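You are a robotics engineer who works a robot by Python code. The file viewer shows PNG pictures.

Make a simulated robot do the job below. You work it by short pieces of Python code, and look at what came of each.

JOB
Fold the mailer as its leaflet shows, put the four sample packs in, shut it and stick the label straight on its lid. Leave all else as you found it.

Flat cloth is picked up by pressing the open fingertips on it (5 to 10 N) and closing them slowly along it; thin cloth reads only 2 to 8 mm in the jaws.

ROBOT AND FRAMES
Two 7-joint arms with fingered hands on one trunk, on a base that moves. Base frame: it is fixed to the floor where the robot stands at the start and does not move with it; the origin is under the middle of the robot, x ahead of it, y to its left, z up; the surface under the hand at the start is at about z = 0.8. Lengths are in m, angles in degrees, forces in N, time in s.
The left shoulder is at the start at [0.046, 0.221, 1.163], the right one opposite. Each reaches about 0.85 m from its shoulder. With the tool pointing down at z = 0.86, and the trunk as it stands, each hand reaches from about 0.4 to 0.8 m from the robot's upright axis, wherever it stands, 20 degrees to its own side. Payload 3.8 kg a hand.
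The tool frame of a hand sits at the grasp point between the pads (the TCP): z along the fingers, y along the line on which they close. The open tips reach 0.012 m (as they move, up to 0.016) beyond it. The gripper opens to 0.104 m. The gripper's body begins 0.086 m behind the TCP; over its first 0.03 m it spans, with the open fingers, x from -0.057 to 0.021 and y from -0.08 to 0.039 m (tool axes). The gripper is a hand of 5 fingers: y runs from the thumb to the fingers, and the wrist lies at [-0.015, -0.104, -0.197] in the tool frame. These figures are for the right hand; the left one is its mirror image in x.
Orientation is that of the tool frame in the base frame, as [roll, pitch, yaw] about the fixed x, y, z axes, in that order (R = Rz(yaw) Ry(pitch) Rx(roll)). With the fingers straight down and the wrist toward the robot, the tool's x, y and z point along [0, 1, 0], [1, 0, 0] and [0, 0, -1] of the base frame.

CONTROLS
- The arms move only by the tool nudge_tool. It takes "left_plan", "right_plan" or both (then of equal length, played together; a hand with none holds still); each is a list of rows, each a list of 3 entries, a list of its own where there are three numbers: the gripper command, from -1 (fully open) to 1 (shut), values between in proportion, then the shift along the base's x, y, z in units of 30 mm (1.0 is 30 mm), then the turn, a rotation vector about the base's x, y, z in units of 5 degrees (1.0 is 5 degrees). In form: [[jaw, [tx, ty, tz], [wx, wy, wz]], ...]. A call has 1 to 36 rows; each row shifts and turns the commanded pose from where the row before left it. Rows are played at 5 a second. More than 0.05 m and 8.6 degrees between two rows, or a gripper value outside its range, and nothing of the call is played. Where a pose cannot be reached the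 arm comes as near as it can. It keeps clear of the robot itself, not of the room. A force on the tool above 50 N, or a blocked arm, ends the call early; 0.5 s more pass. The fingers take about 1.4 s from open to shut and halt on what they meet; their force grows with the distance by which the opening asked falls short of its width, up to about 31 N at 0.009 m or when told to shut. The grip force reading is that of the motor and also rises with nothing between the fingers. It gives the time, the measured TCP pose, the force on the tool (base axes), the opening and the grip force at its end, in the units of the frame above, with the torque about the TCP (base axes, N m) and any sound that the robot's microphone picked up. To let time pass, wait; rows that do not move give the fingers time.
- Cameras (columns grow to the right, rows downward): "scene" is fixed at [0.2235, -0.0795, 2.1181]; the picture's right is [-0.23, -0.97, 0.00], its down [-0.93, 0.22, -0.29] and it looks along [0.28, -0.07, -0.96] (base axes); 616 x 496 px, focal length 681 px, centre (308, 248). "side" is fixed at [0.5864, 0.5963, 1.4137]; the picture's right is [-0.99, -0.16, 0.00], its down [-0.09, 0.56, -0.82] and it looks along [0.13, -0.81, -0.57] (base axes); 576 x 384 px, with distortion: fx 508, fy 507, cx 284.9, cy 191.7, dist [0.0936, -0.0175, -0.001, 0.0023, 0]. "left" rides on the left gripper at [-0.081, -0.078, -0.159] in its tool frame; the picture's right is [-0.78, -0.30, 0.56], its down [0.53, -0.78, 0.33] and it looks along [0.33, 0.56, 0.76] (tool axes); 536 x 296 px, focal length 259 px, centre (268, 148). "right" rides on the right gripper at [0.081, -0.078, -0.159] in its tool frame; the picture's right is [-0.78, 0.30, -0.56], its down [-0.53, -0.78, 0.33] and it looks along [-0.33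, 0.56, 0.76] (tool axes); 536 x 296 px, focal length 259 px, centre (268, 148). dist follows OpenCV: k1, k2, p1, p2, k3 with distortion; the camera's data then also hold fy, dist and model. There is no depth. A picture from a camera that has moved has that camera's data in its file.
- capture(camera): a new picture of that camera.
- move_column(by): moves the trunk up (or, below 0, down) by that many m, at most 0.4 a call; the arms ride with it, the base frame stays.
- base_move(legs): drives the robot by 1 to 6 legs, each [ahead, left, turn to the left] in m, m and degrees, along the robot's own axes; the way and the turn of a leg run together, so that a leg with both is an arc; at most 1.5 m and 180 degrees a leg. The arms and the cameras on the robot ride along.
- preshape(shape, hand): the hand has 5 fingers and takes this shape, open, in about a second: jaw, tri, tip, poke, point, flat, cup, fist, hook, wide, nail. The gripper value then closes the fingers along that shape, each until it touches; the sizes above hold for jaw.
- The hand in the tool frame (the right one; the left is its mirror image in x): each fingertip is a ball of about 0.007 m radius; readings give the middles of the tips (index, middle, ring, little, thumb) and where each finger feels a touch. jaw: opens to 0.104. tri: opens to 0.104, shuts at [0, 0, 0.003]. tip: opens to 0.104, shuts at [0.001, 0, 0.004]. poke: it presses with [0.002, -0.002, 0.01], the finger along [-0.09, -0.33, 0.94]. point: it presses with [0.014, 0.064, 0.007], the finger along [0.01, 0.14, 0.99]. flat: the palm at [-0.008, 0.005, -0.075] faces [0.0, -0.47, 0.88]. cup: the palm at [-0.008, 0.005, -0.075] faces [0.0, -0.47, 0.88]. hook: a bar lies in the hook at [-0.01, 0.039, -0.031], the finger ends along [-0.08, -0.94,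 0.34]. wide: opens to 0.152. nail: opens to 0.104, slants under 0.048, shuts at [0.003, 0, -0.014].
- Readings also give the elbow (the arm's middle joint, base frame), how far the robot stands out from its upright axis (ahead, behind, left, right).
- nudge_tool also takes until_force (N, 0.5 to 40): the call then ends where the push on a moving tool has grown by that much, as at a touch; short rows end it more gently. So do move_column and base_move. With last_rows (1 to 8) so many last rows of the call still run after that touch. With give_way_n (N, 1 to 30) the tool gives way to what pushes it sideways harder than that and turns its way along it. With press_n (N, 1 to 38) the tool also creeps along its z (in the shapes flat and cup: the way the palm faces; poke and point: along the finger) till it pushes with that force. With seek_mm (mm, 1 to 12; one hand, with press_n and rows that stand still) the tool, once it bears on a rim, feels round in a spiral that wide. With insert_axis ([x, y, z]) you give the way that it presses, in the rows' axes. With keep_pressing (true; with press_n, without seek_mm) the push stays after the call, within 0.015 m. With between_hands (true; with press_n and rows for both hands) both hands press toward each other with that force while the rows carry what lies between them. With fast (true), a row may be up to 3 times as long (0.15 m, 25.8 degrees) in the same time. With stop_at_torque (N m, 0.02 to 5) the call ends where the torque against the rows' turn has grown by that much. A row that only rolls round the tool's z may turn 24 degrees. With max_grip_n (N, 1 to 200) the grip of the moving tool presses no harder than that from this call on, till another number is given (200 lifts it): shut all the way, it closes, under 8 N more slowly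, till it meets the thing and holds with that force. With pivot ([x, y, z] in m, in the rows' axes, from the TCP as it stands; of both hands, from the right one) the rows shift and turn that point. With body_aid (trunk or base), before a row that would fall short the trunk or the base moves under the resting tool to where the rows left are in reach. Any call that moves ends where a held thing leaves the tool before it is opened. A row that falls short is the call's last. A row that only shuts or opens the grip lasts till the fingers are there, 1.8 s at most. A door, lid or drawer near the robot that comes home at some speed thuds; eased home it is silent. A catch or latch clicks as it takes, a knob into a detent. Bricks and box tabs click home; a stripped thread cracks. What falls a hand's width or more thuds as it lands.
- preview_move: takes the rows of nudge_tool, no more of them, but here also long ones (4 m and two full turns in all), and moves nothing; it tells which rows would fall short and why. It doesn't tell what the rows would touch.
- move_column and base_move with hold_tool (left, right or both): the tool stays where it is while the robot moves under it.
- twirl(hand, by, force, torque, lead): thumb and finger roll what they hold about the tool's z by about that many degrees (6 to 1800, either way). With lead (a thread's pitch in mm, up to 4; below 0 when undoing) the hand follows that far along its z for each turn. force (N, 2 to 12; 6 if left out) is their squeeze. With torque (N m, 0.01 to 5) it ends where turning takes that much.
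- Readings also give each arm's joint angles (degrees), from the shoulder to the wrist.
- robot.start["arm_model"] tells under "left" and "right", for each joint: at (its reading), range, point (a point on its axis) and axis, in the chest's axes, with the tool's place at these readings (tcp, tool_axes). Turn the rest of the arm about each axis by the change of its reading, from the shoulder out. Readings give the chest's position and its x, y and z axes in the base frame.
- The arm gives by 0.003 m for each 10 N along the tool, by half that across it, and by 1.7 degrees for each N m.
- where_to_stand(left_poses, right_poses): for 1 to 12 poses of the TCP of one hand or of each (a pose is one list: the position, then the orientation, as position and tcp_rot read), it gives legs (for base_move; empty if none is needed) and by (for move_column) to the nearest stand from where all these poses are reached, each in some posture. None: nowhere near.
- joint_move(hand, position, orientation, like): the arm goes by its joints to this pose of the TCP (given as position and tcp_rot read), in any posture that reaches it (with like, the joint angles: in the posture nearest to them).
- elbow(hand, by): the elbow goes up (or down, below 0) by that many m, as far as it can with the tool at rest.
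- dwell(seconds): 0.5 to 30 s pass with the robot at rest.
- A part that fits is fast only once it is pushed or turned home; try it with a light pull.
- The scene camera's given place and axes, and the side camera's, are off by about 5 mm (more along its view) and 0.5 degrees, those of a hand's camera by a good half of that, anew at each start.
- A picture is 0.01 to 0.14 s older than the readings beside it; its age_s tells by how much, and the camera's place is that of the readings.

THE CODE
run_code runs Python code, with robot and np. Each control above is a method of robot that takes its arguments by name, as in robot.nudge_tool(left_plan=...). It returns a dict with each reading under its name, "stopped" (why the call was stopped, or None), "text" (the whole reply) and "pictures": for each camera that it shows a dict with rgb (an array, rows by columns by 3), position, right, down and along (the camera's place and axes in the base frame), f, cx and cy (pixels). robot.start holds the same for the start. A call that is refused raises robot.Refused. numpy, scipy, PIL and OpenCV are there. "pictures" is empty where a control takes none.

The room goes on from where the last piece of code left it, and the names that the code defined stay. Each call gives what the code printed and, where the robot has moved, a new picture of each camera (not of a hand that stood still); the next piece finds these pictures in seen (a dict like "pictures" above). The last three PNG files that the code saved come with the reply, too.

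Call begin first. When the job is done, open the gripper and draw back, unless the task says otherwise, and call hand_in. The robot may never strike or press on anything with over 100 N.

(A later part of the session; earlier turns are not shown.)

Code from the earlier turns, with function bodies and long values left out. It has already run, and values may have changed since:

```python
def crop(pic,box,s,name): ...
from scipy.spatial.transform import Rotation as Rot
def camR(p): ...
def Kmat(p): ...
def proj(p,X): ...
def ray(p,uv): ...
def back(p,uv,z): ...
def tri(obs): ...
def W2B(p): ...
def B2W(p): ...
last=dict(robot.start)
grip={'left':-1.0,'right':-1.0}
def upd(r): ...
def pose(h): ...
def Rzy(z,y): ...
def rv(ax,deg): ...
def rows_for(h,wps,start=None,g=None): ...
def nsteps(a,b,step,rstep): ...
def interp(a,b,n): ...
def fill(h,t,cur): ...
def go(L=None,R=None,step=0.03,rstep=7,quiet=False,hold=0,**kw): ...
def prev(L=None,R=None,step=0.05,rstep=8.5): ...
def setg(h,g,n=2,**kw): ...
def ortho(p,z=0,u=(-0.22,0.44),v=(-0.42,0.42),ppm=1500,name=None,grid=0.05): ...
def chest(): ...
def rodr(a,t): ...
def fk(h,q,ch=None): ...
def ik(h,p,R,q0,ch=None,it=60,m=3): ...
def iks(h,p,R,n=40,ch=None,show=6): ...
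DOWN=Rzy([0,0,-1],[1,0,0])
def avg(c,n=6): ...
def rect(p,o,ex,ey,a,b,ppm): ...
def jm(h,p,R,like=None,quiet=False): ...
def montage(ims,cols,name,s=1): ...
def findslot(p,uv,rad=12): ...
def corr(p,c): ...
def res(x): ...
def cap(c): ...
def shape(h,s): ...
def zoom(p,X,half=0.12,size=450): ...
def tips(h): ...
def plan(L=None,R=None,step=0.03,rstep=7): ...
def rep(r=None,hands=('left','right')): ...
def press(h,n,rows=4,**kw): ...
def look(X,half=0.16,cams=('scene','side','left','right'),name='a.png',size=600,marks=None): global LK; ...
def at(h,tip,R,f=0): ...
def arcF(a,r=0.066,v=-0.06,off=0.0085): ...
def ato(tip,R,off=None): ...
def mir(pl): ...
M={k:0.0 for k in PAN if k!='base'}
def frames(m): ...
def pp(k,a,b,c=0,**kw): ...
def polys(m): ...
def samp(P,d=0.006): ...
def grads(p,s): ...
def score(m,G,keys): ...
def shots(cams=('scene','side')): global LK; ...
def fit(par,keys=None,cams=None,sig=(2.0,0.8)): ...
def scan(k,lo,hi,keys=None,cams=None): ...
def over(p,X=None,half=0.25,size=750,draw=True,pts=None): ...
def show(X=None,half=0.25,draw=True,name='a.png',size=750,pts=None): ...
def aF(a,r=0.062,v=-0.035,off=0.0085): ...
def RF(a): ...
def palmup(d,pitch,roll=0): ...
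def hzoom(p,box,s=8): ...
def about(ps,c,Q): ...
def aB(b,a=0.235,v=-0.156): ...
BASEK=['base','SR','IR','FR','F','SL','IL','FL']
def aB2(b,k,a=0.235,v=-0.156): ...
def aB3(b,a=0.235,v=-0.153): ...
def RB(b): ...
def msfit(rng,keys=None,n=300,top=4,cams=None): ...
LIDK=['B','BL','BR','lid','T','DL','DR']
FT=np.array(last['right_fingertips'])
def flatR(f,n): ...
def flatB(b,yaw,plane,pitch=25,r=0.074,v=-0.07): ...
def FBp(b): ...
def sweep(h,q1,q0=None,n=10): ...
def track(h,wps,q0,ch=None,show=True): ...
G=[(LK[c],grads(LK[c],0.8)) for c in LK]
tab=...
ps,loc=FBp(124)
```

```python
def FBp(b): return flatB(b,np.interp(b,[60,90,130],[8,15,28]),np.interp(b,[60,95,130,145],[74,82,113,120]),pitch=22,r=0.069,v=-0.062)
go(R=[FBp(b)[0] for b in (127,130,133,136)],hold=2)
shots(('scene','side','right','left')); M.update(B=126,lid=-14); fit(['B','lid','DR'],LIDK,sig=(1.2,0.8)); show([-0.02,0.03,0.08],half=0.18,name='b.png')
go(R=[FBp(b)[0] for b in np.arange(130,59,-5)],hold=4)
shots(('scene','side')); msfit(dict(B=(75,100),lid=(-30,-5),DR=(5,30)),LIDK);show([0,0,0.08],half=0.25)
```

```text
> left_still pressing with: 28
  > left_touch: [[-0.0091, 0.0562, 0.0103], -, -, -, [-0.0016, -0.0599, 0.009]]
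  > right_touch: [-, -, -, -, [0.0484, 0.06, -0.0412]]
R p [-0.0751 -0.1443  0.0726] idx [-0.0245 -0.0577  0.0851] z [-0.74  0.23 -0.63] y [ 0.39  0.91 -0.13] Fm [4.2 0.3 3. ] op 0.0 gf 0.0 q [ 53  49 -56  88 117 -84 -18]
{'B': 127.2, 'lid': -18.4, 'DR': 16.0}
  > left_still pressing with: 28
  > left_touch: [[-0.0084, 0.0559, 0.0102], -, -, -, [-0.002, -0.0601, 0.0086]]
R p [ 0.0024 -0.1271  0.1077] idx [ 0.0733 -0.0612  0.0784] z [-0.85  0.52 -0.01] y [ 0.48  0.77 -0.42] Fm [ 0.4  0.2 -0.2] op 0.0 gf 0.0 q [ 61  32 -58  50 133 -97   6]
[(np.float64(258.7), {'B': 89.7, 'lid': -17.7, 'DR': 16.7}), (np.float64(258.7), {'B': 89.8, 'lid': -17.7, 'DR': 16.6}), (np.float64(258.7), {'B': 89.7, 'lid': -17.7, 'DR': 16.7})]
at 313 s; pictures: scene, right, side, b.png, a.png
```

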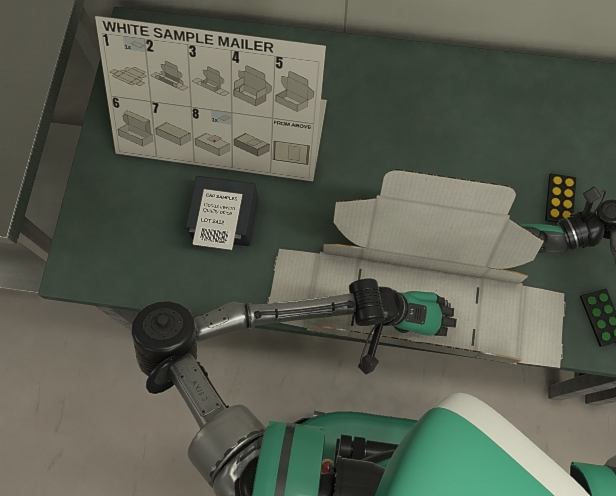

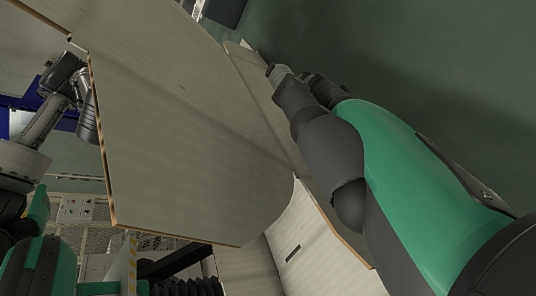

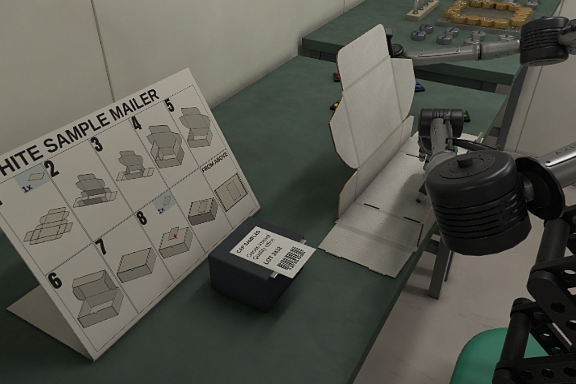

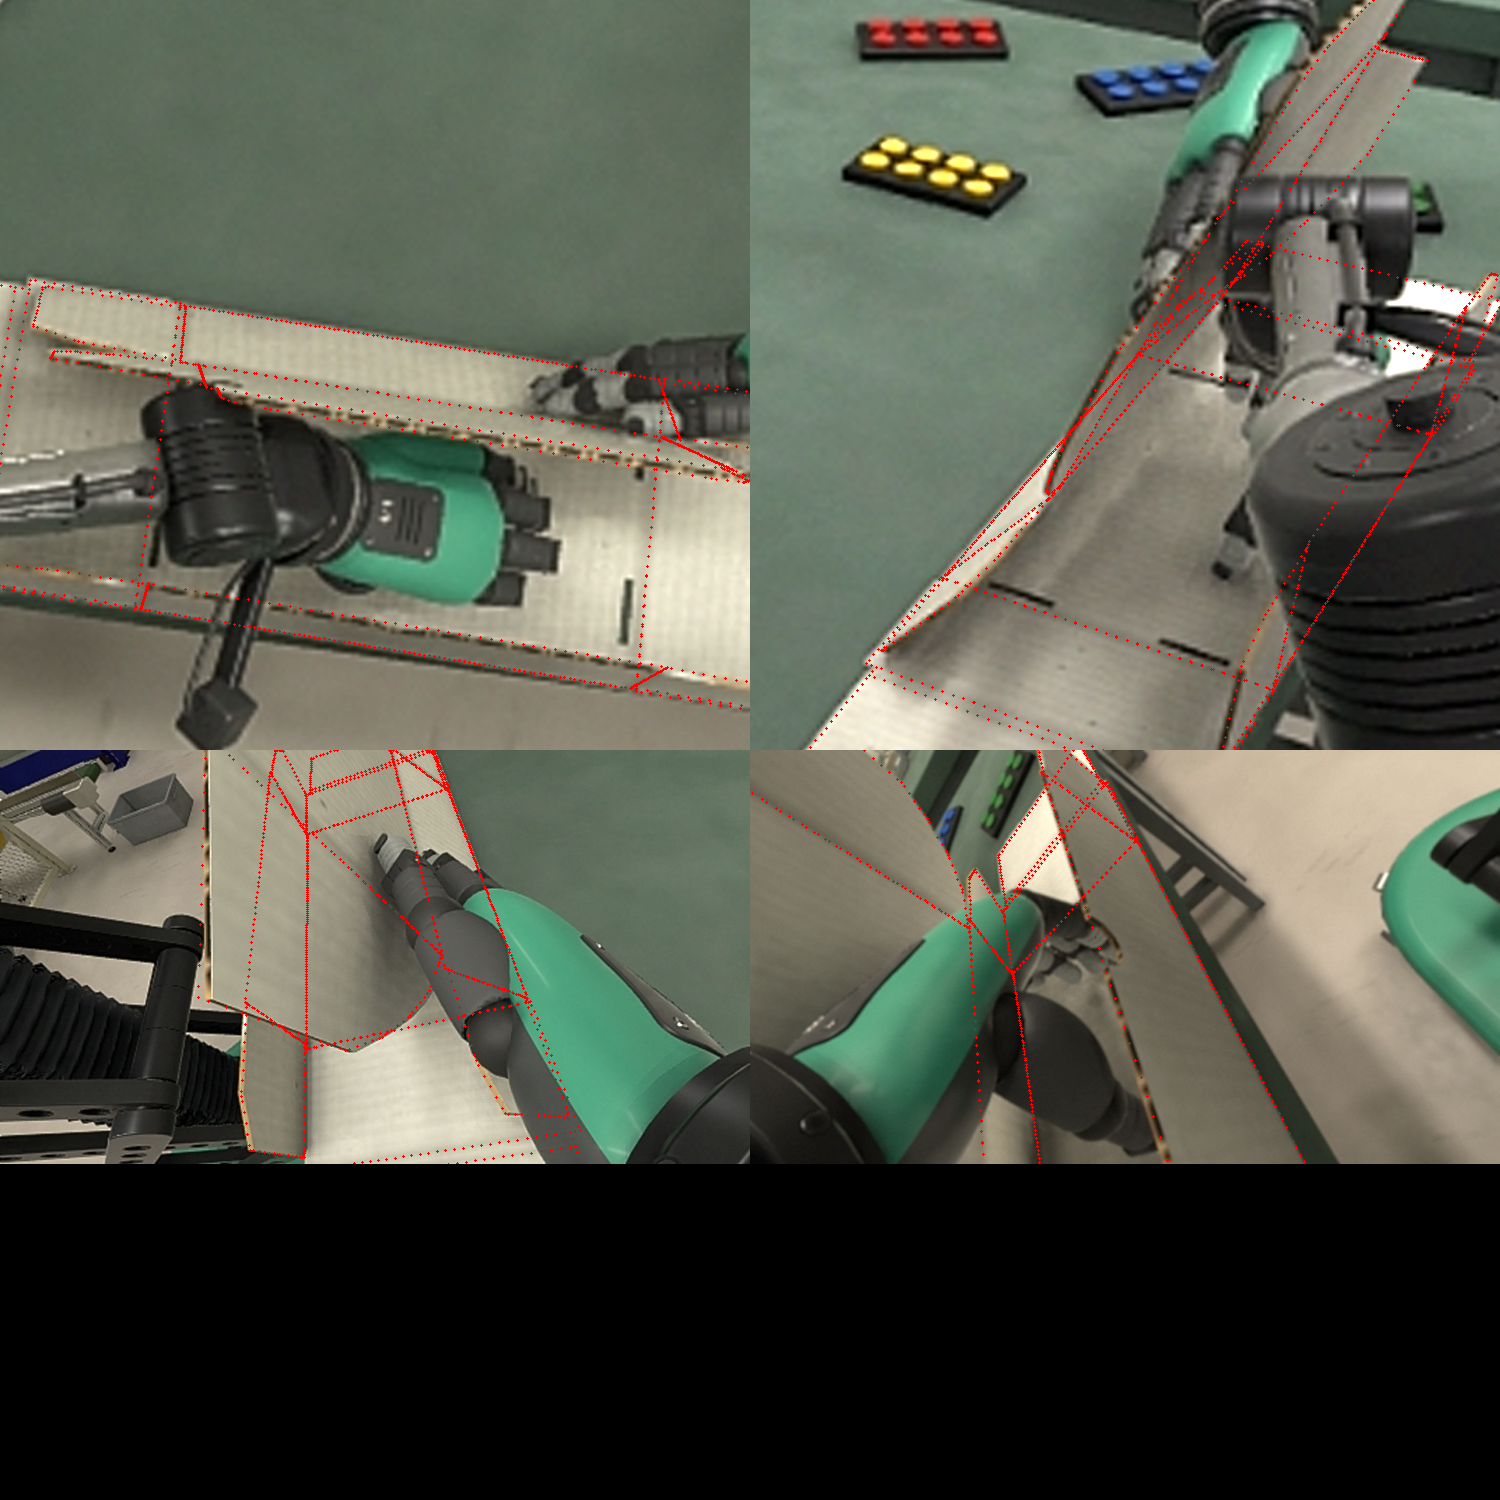

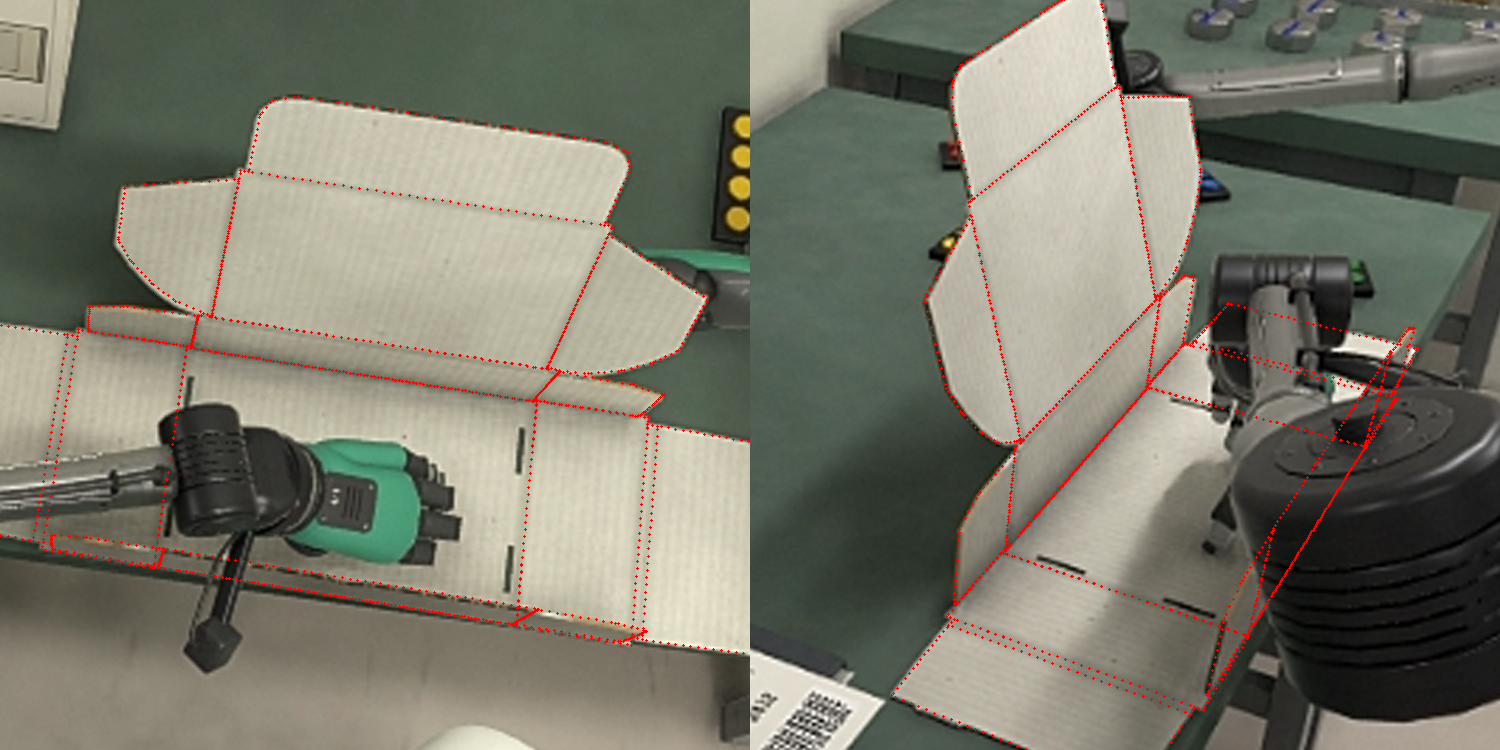

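```python
def hold(h,a,b,n=22,tilt=10,g=-0.7,up=0.02,via=None):
    s=1 if h=='left' else -1; key='L' if h=='left' else 'R'
    R=rv([0,0,1],M['yaw'])@rv([0,1,0],-tilt)@Rzy([0,0,-1],[0.0,-s,0]); t=pp('base',a,b)
    if up: go(**{key:pose(h)[0]+[0,0,up]},quiet=True)
    grip[h]=g
    go(**{key:[(w,R) for w in (via or [])]+[(t+[0,0,0.026],R)]},quiet=True)
    r=robot.nudge_tool(**{h+'_plan':plan(**{key:t},step=0.003)[h]},until_force=4); upd(r); press(h,n,rows=6)
def earpose(h,k,a,fdeg,pitch=28,r=0.057,hgt=0.036):
    s=1 if h=='left' else -1; fr=1 if k[0]=='B' else -1
    d=np.radians(fdeg+M['yaw']); f=np.array([np.cos(d)*np.cos(np.radians(pitch)),np.sin(d)*np.cos(np.radians(pitch)),-np.sin(np.radians(pitch))])
    n=-s*np.array([-np.sin(d),np.cos(d),0]); R=flatR(f,n); T=FT*np.array([-s,1,1])
    p=pp(k,fr*(0.0795+hgt),s*(0.1215+r),-0.0085,**{k:a})-R@T[1]
    Fr=frames({**M,k:a})[k]; loc=(p+T@R.T-Fr[1])@Fr[0]
    ok=(np.abs(loc[:,1])<0.2)&(np.abs(loc[:,0])<0.15); m=(loc[ok,2]+0.0085).max()
    return (p-Fr[0][:,2]*m,R)
hold('left',-0.025,0.042)
def eBR(a): return earpose('right','BR',a,np.interp(a,[0,90,135],[92,80,65]))
p0,R0=eBR(-12); print(p0+FT@R0.T)
path=[(pose('right')[0]+[0,-0.07,0.0],None),(p0+[0.005,-0.02,0.0],R0),(p0,R0)]
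prev(R=path+[eBR(a) for a in range(0,131,10)])
go(R=path,step=0.015)
```

```text
> left_still pressing with: 22
  > left_touch: [[-0.0102, 0.0564, 0.0097], -, -, -, [-0.0028, -0.0601, 0.0087]]
L p [-0.0786  0.0438  0.0133] idx [-0.0858 -0.0079  0.0098] z [ 0.18 -0.02 -0.98] y [-0.03 -1.    0.02] Fm [-2.8  3.7 17.5] op 0.0849 gf 0.0 q [ 72  56 -90 120  79 -41 -35]
[[ 0.0497 -0.1724  0.0645]
 [ 0.0429 -0.1747  0.0394]
 [ 0.0409 -0.1931  0.0244]
 [ 0.0308 -0.2243  0.0188]
 [ 0.0402 -0.1995  0.1116]]
every row is in reach
right fingertips at the last pose, as now bent (base frame): [[0.451, -0.442, 0.865], [0.452, -0.445, 0.84], [0.437, -0.456, 0.825], [0.41, -0.474, 0.817], [0.426, -0.453, 0.911]]
  > left_still pressing with: 22
  > left_touch: [[-0.0098, 0.0576, 0.0097], -, -, -, [-0.0036, -0.0587, 0.0086]]
R p [-0.0329 -0.2276  0.0814] idx [ 0.0504 -0.1726  0.0657] z [-0.75  0.58 -0.31] y [ 0.66  0.66 -0.36] F [ 0.1 -0.5  0.1] op 0.0 gf 0.0 q [ 52  54 -54  72 130 -87  -4]
at 321 s; pictures: scene, right, left, side
```

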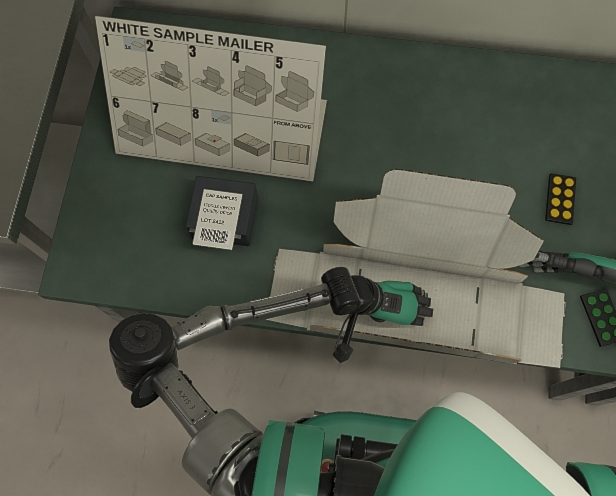

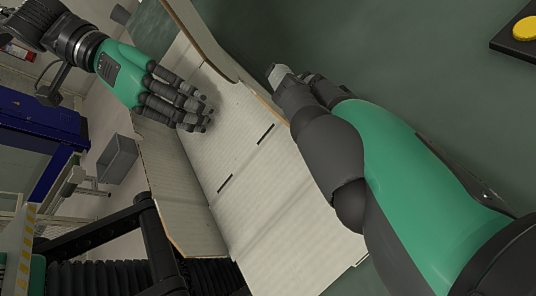

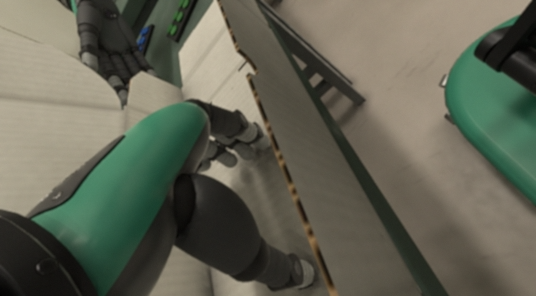

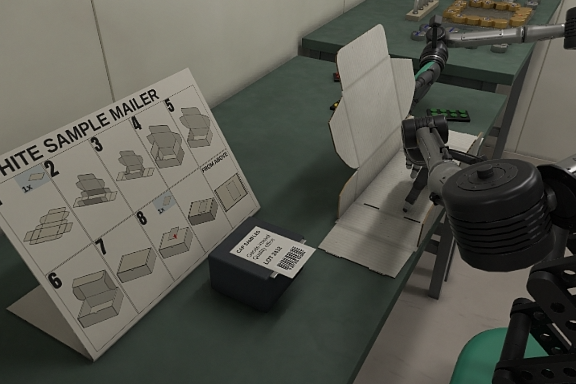

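```python
go(R=[eBR(a) for a in range(-6,91,6)],hold=2)
shots(('scene','side','right','left')); scan('BR',50,120); show([-0.02,-0.1,0.04],half=0.14)
```

```text
> left_still pressing with: 22
  > left_touch: [[-0.0092, 0.0583, 0.01], -, -, -, [-0.0047, -0.0573, 0.0092]]
  > right_touch: [[0.0124, 0.0928, -0.0186], [-0.0101, 0.1033, -0.0143], [-0.0326, 0.0935, -0.018], -, -]
R p [-0.1149 -0.1729  0.0789] idx [-0.0241 -0.1392  0.0648] z [-0.58  0.74 -0.33] y [ 0.81  0.48 -0.34] Fm [  6.5 -11.2   1.7] op 0.0958 gf 0.2 q [ 31  76 -50 110 137 -52   2]
BR 103.0
at 325 s; pictures: scene, right, side, a.png
```

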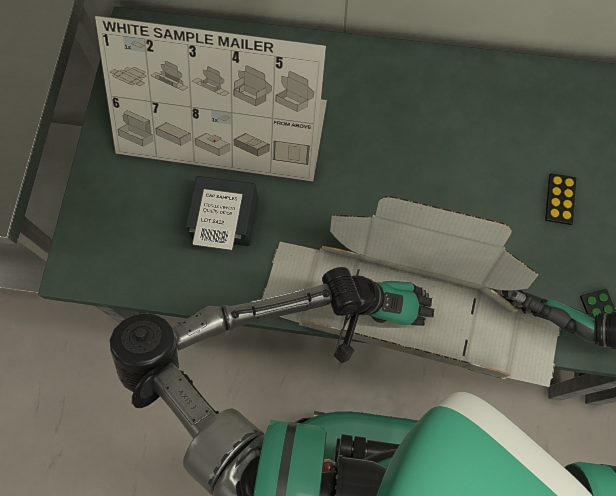

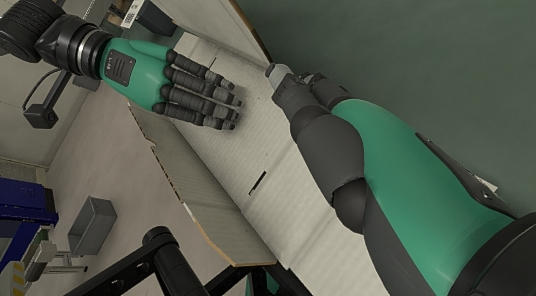

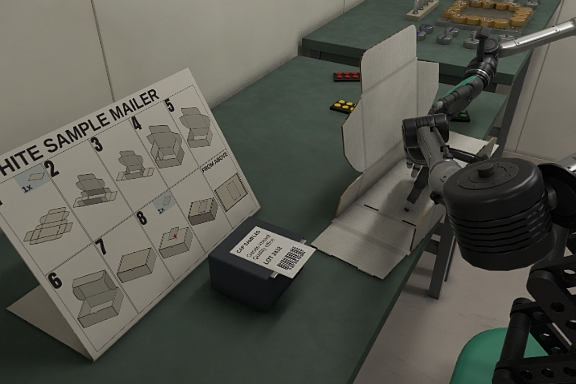

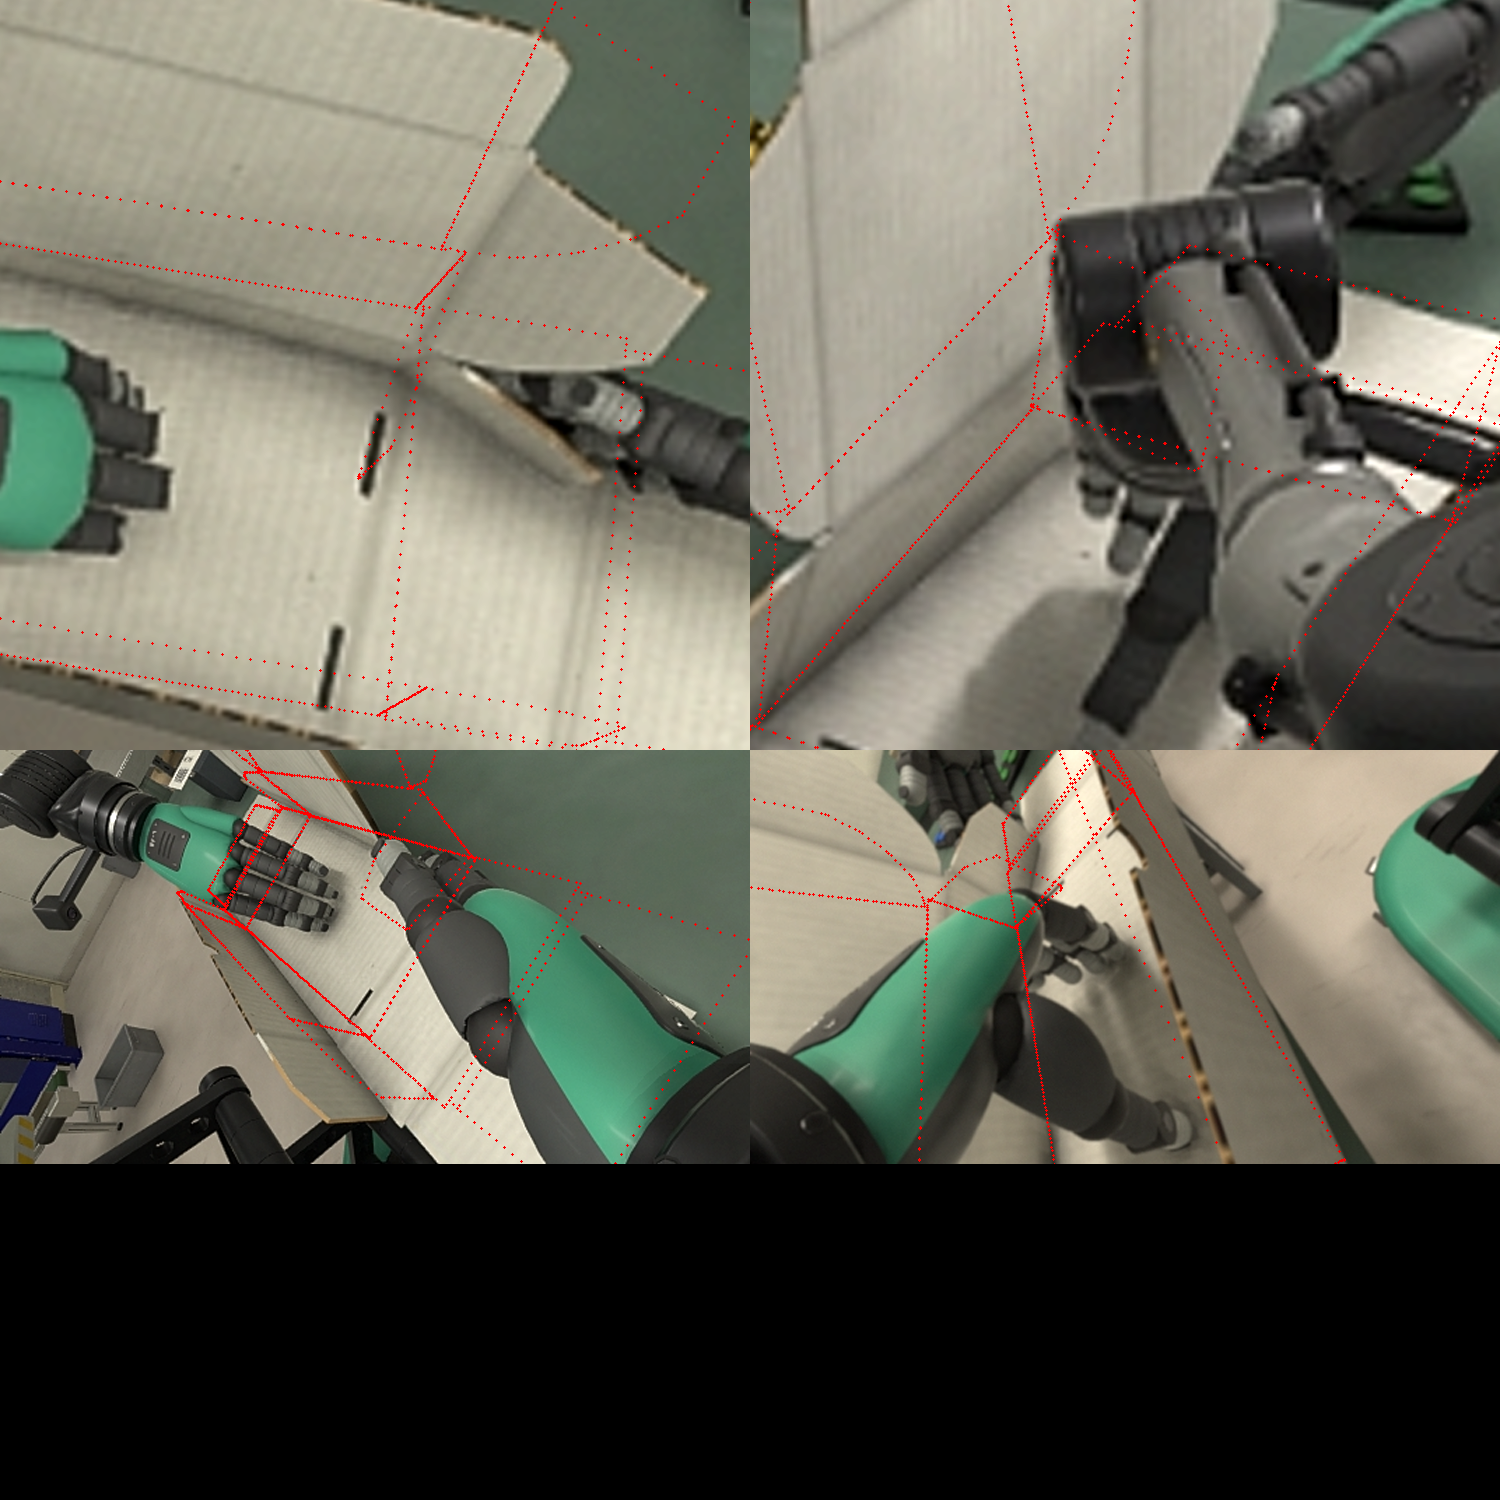

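```python
go(R=[eBR(a) for a in range(80,19,-10)],hold=2)
shots(('scene','side','left','right')); M.update(BR=10)
msfit(dict(u=(-0.08,-0.05),v=(-0.01,0.02),yaw=(-12,-3)),BASEK); fit(['B','lid','DR'],['B','BL','lid','T','DL','DR']); scan('BR',-10,50); scan('F',75,105,['F','FL','FR']); show([-0.04,0,0.04],half=0.3)
```

```text
> left_still pressing with: 22
  > left_touch: [[-0.0096, 0.0574, 0.0103], -, -, -, [-0.0032, -0.0597, 0.0087]]
R p [-0.0775 -0.2208  0.0815] idx [ 0.0011 -0.1662  0.0666] z [-0.75  0.59 -0.29] y [ 0.66  0.66 -0.35] Fm [-0.2 -0.2  0. ] op 0.0002 gf 0.1 q [ 44  63 -52  86 134 -80  -3]
[(np.float64(422.3), {'u': -0.0718, 'v': 0.0118, 'yaw': -9.1}), (np.float64(422.3), {'u': -0.0718, 'v': 0.0118, 'yaw': -9.1}), (np.float64(422.3), {'u': -0.0717, 'v': 0.0118, 'yaw': -9.1})]
{'B': 90.2, 'lid': -19.4, 'DR': 15.8}
BR 7.0
F 88.0
at 327 s; pictures: scene, right, side, a.png
```

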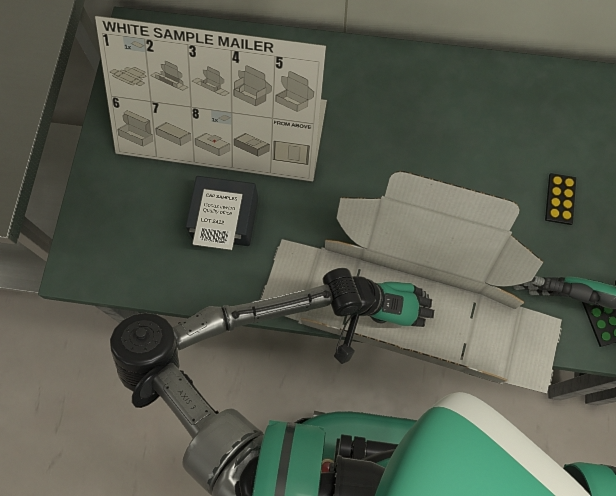

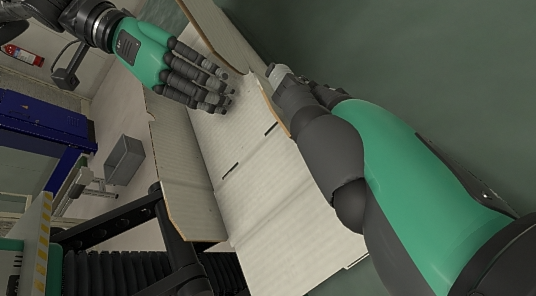

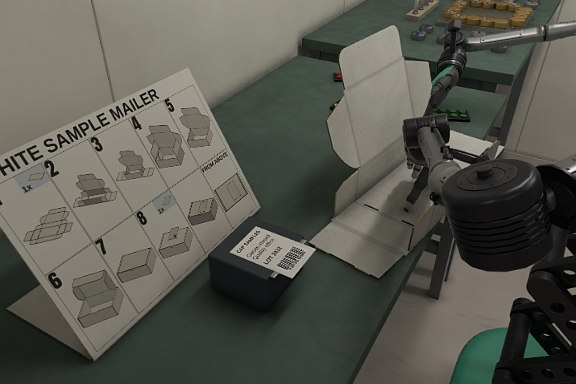

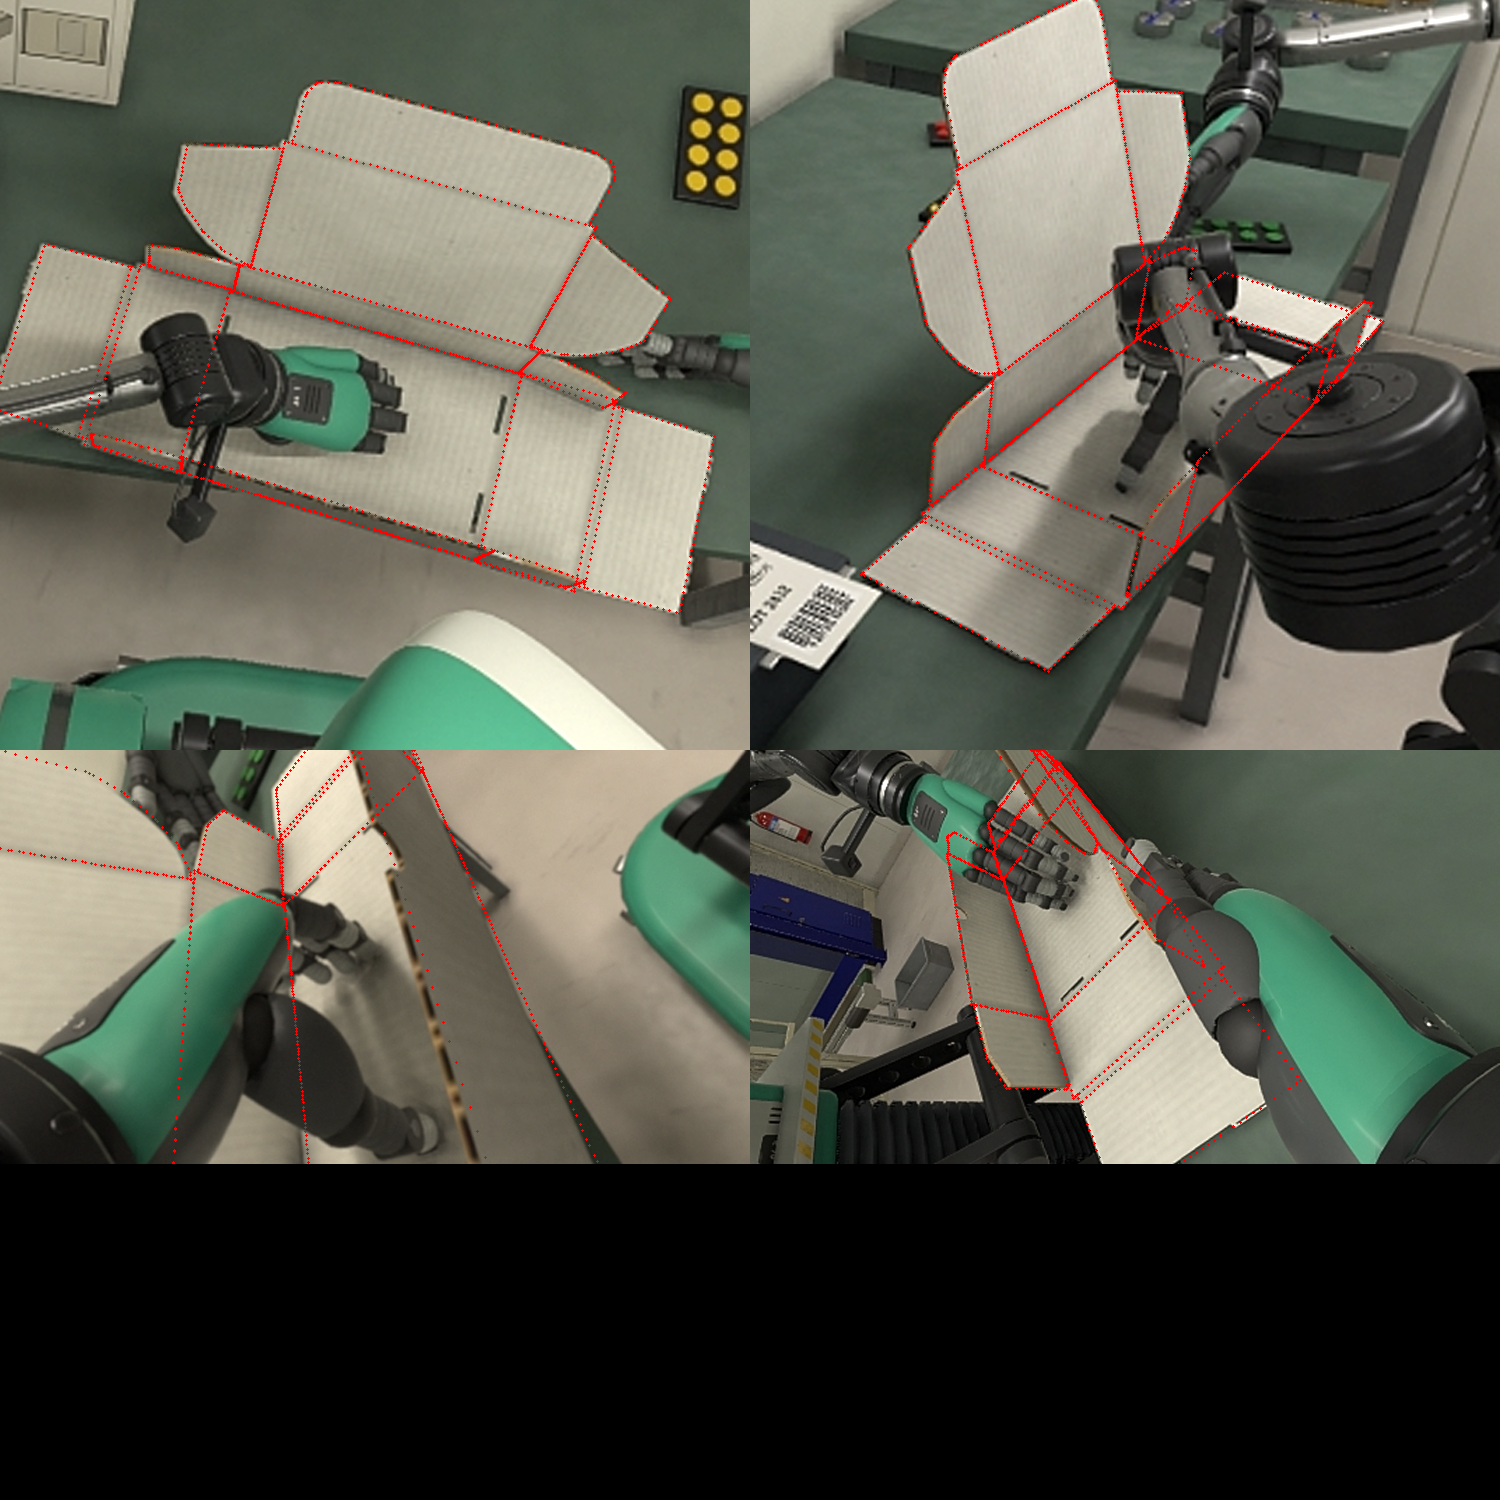

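```python
go(R=[pose('right')[0]+[0.015,-0.05,0.02],pose('right')[0]+[0.03,-0.10,0.07]],quiet=True)
go(L=pose('left')[0]+[0,0,0.10],quiet=True)
grip['left']=-0.4
Rd=rv([0,0,1],M['yaw']-5)@DOWN
t=pp('base',0.003,-0.085)
go(L=[(t+[-0.02,0.03,0.12],Rd),(t+[0,0,0.10],Rd),(t+[0,0,0.016],Rd)],step=0.02); print(tips('left'))
```

```text
L p [-0.082  -0.0723  0.0206] idx [-0.0406 -0.0877  0.017 ] z [ 0. -0. -1.] y [ 0.97 -0.25  0.  ] F [-0.1  0.2  0.7] op 0.0713 gf 0.1 q [ 69  24 -92 119  24 -86  83]
[[-0.0406 -0.0877  0.017 ]
 [-0.0378 -0.0722  0.0169]
 [-0.0317 -0.0557  0.0208]
 [-0.0281 -0.0418  0.034 ]
 [-0.1242 -0.0617  0.0177]]
at 335 s; pictures: scene, right, left, side
```

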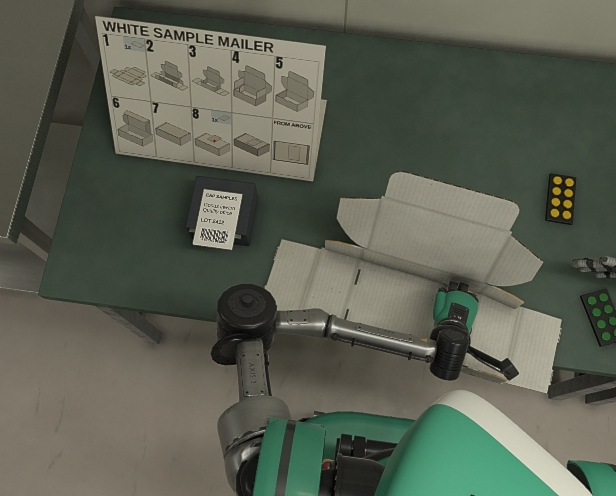

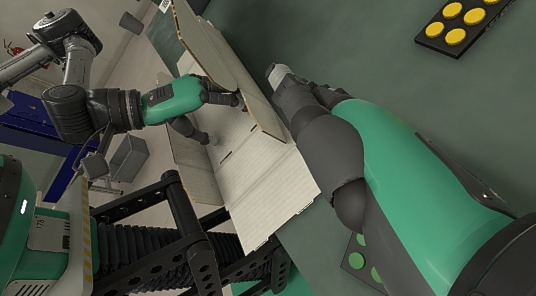

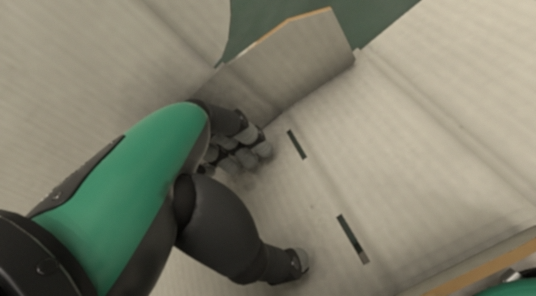

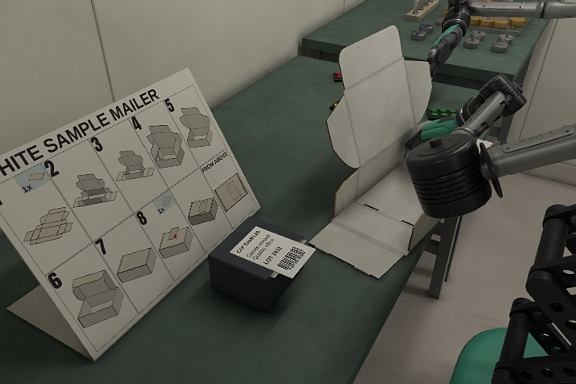

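```python
p,R=pose('left'); go(L=(p+[0.055,0,-0.002],rv([0,0,1],8)@R),step=0.006,rstep=1,hold=2)
shots(); msfit(dict(u=(-0.065,-0.03),v=(-0.01,0.03),yaw=(-8,4)),BASEK+['lid','T','DL','B','BL']); show([-0.04,0,0.04],half=0.3)
```

```text
L p [-0.0265 -0.0735  0.0185] idx [ 0.0166 -0.0829  0.0146] z [-0.  0. -1.] y [ 0.99 -0.11 -0.  ] Fm [-0.1  0.1  0.2] op 0.0715 gf 0.1 q [ 70  20 -90 109  27 -85  84]
[(np.float64(335.0), {'u': -0.0464, 'v': 0.002, 'yaw': 0.7}), (np.float64(335.0), {'u': -0.0464, 'v': 0.0019, 'yaw': 0.7}), (np.float64(335.0), {'u': -0.0464, 'v': 0.002, 'yaw': 0.7})]
at 338 s; pictures: scene, left, side, a.png
```

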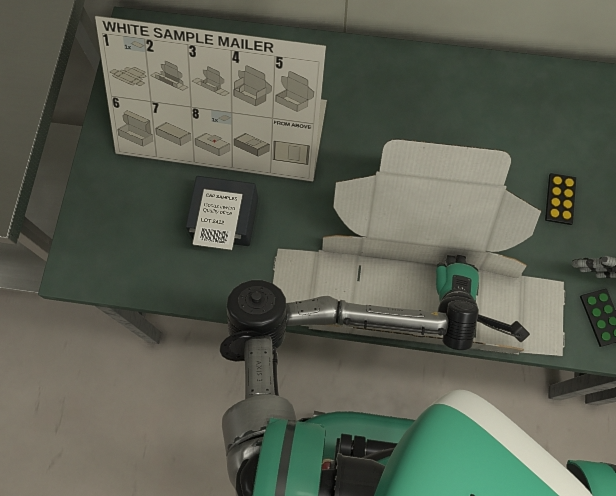

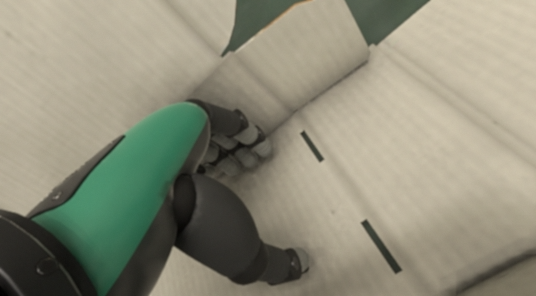

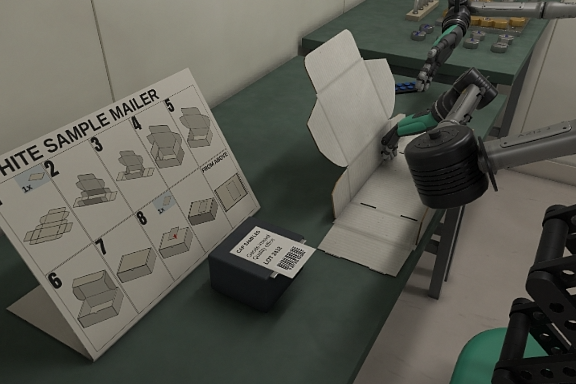

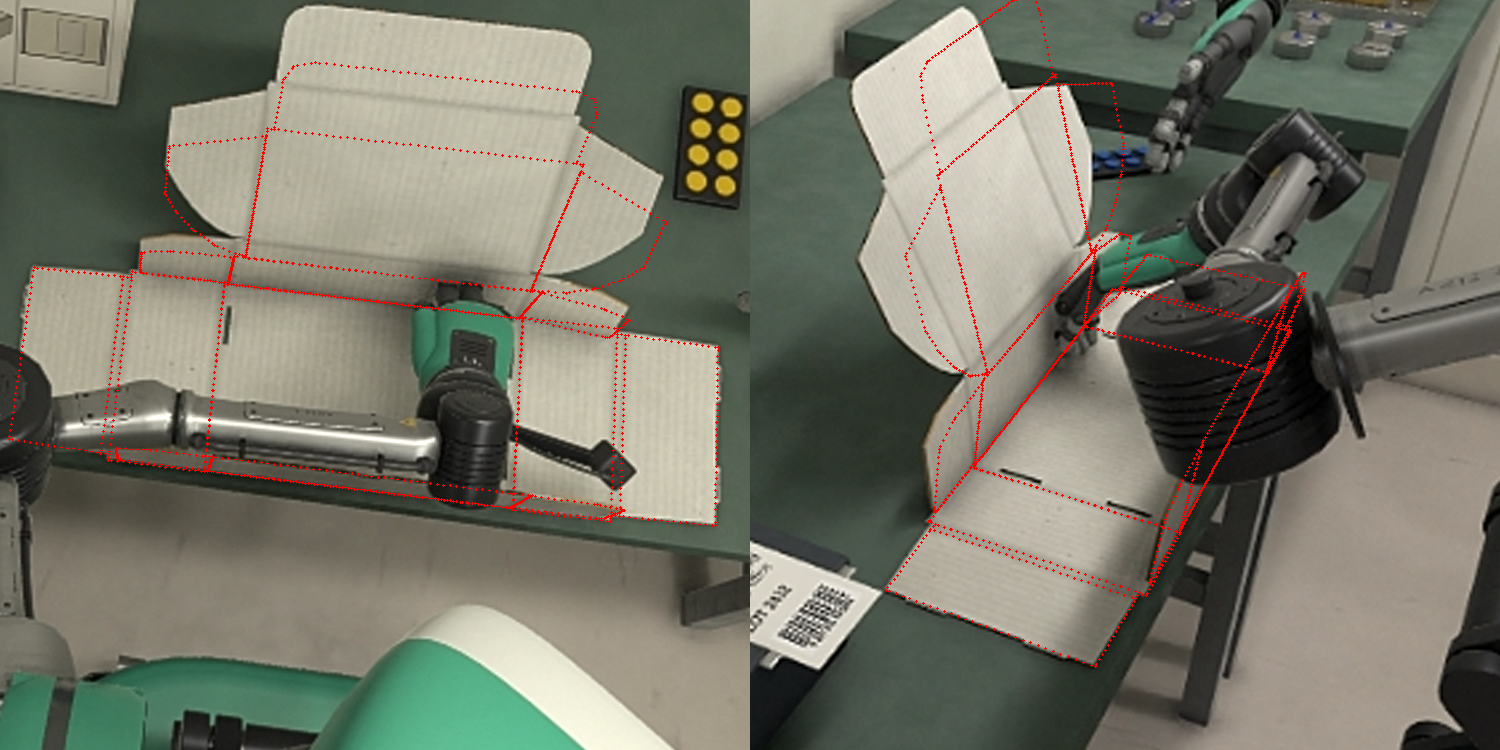

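```python
Rd=rv([0,0,1],M['yaw'])@DOWN
go(L=[(pose('left')[0]+[-0.012,0,0.003],None),([-0.038,0.005,0.022],Rd),([-0.0305,0.005,0.02],Rd)],step=0.015,quiet=True)
go(L=[-0.0305,0.005,0.0],step=0.003,until_force=4,quiet=True); press('left',26,rows=6)
shots(); fit(['u','v','yaw'],BASEK); msfit(dict(B=(75,92),lid=(-25,-15)),LIDK)
def eBR(a): return earpose('right','BR',a,np.interp(a,[0,90,135],[92,80,65]),pitch=20,hgt=0.04)
p0,R0=eBR(-10); print(p0+FT@R0.T)
go(R=[(p0+[0.01,-0.06,0.03],R0),(p0+[0.005,-0.02,0.0],R0),(p0,R0)],step=0.015,quiet=True)
go(R=[eBR(a) for a in range(-4,61,4)],until_force=5,hold=2)
shots(('scene','left')); scan('BR',10,90); show([-0.02,-0.1,0.04],half=0.14)
```

```text
STOPPED: stopped in row 4 (left hand): the force on the tool changed by as much as was asked; the commanded pose now lies on the row's line, as far along as the tool got
  > left_touch: [-, [0.0094, 0.044, 0.0123], -, -, -]
L p [-0.0299  0.0042  0.0131] idx [ 0.014  -0.      0.0097] z [ 0.01 -0.   -1.  ] y [1.   0.01 0.01] F [1.3 0.6 1.1] op 0.071 gf 0.0 q [ 69  33 -90 118  25 -86  88]
  > left_still pressing with: 26
  > left_touch: [-, [0.01, 0.043, 0.0117], -, -, [-0.0037, -0.0514, 0.0112]]
L p [-0.0294  0.0043  0.0148] idx [ 0.0142 -0.0019  0.0116] z [ 0.01 -0.01 -1.  ] y [1.   0.01 0.01] Fm [ 0.8  1.3 21.4] op 0.0732 gf 5.9 q [ 69  33 -90 118  24 -85  88]
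{'u': -0.0455, 'v': 0.0011, 'yaw': 0.8}
[(np.float64(262.9), {'B': 78.9, 'lid': -18.7}), (np.float64(262.9), {'B': 78.9, 'lid': -18.7}), (np.float64(262.9), {'B': 78.9, 'lid': -18.7})]
[[ 0.0696 -0.1743  0.0643]
 [ 0.0628 -0.1733  0.039 ]
 [ 0.0614 -0.1895  0.0217]
 [ 0.0526 -0.22    0.0118]
 [ 0.0616 -0.208   0.1071]]
  > left_still pressing with: 26
  > left_touch: [[-0.0106, 0.0464, 0.0119], [0.0097, 0.0436, 0.0107], -, -, [-0.0023, -0.0505, 0.0096]]
  > right_touch: [[0.0123, 0.0961, -0.0182], -, -, -, -]
R p [-0.0817 -0.2074  0.0856] idx [ 0.0029 -0.1593  0.0782] z [-0.68  0.69 -0.23] y [ 0.73  0.64 -0.25] Fm [ 0.7 -0.5  0.4] op 0.0002 gf 0.0 q [ 34  63 -44  88 139 -75  -6]
BR 58.0
at 350 s; pictures: scene, right, left, side, a.png
```

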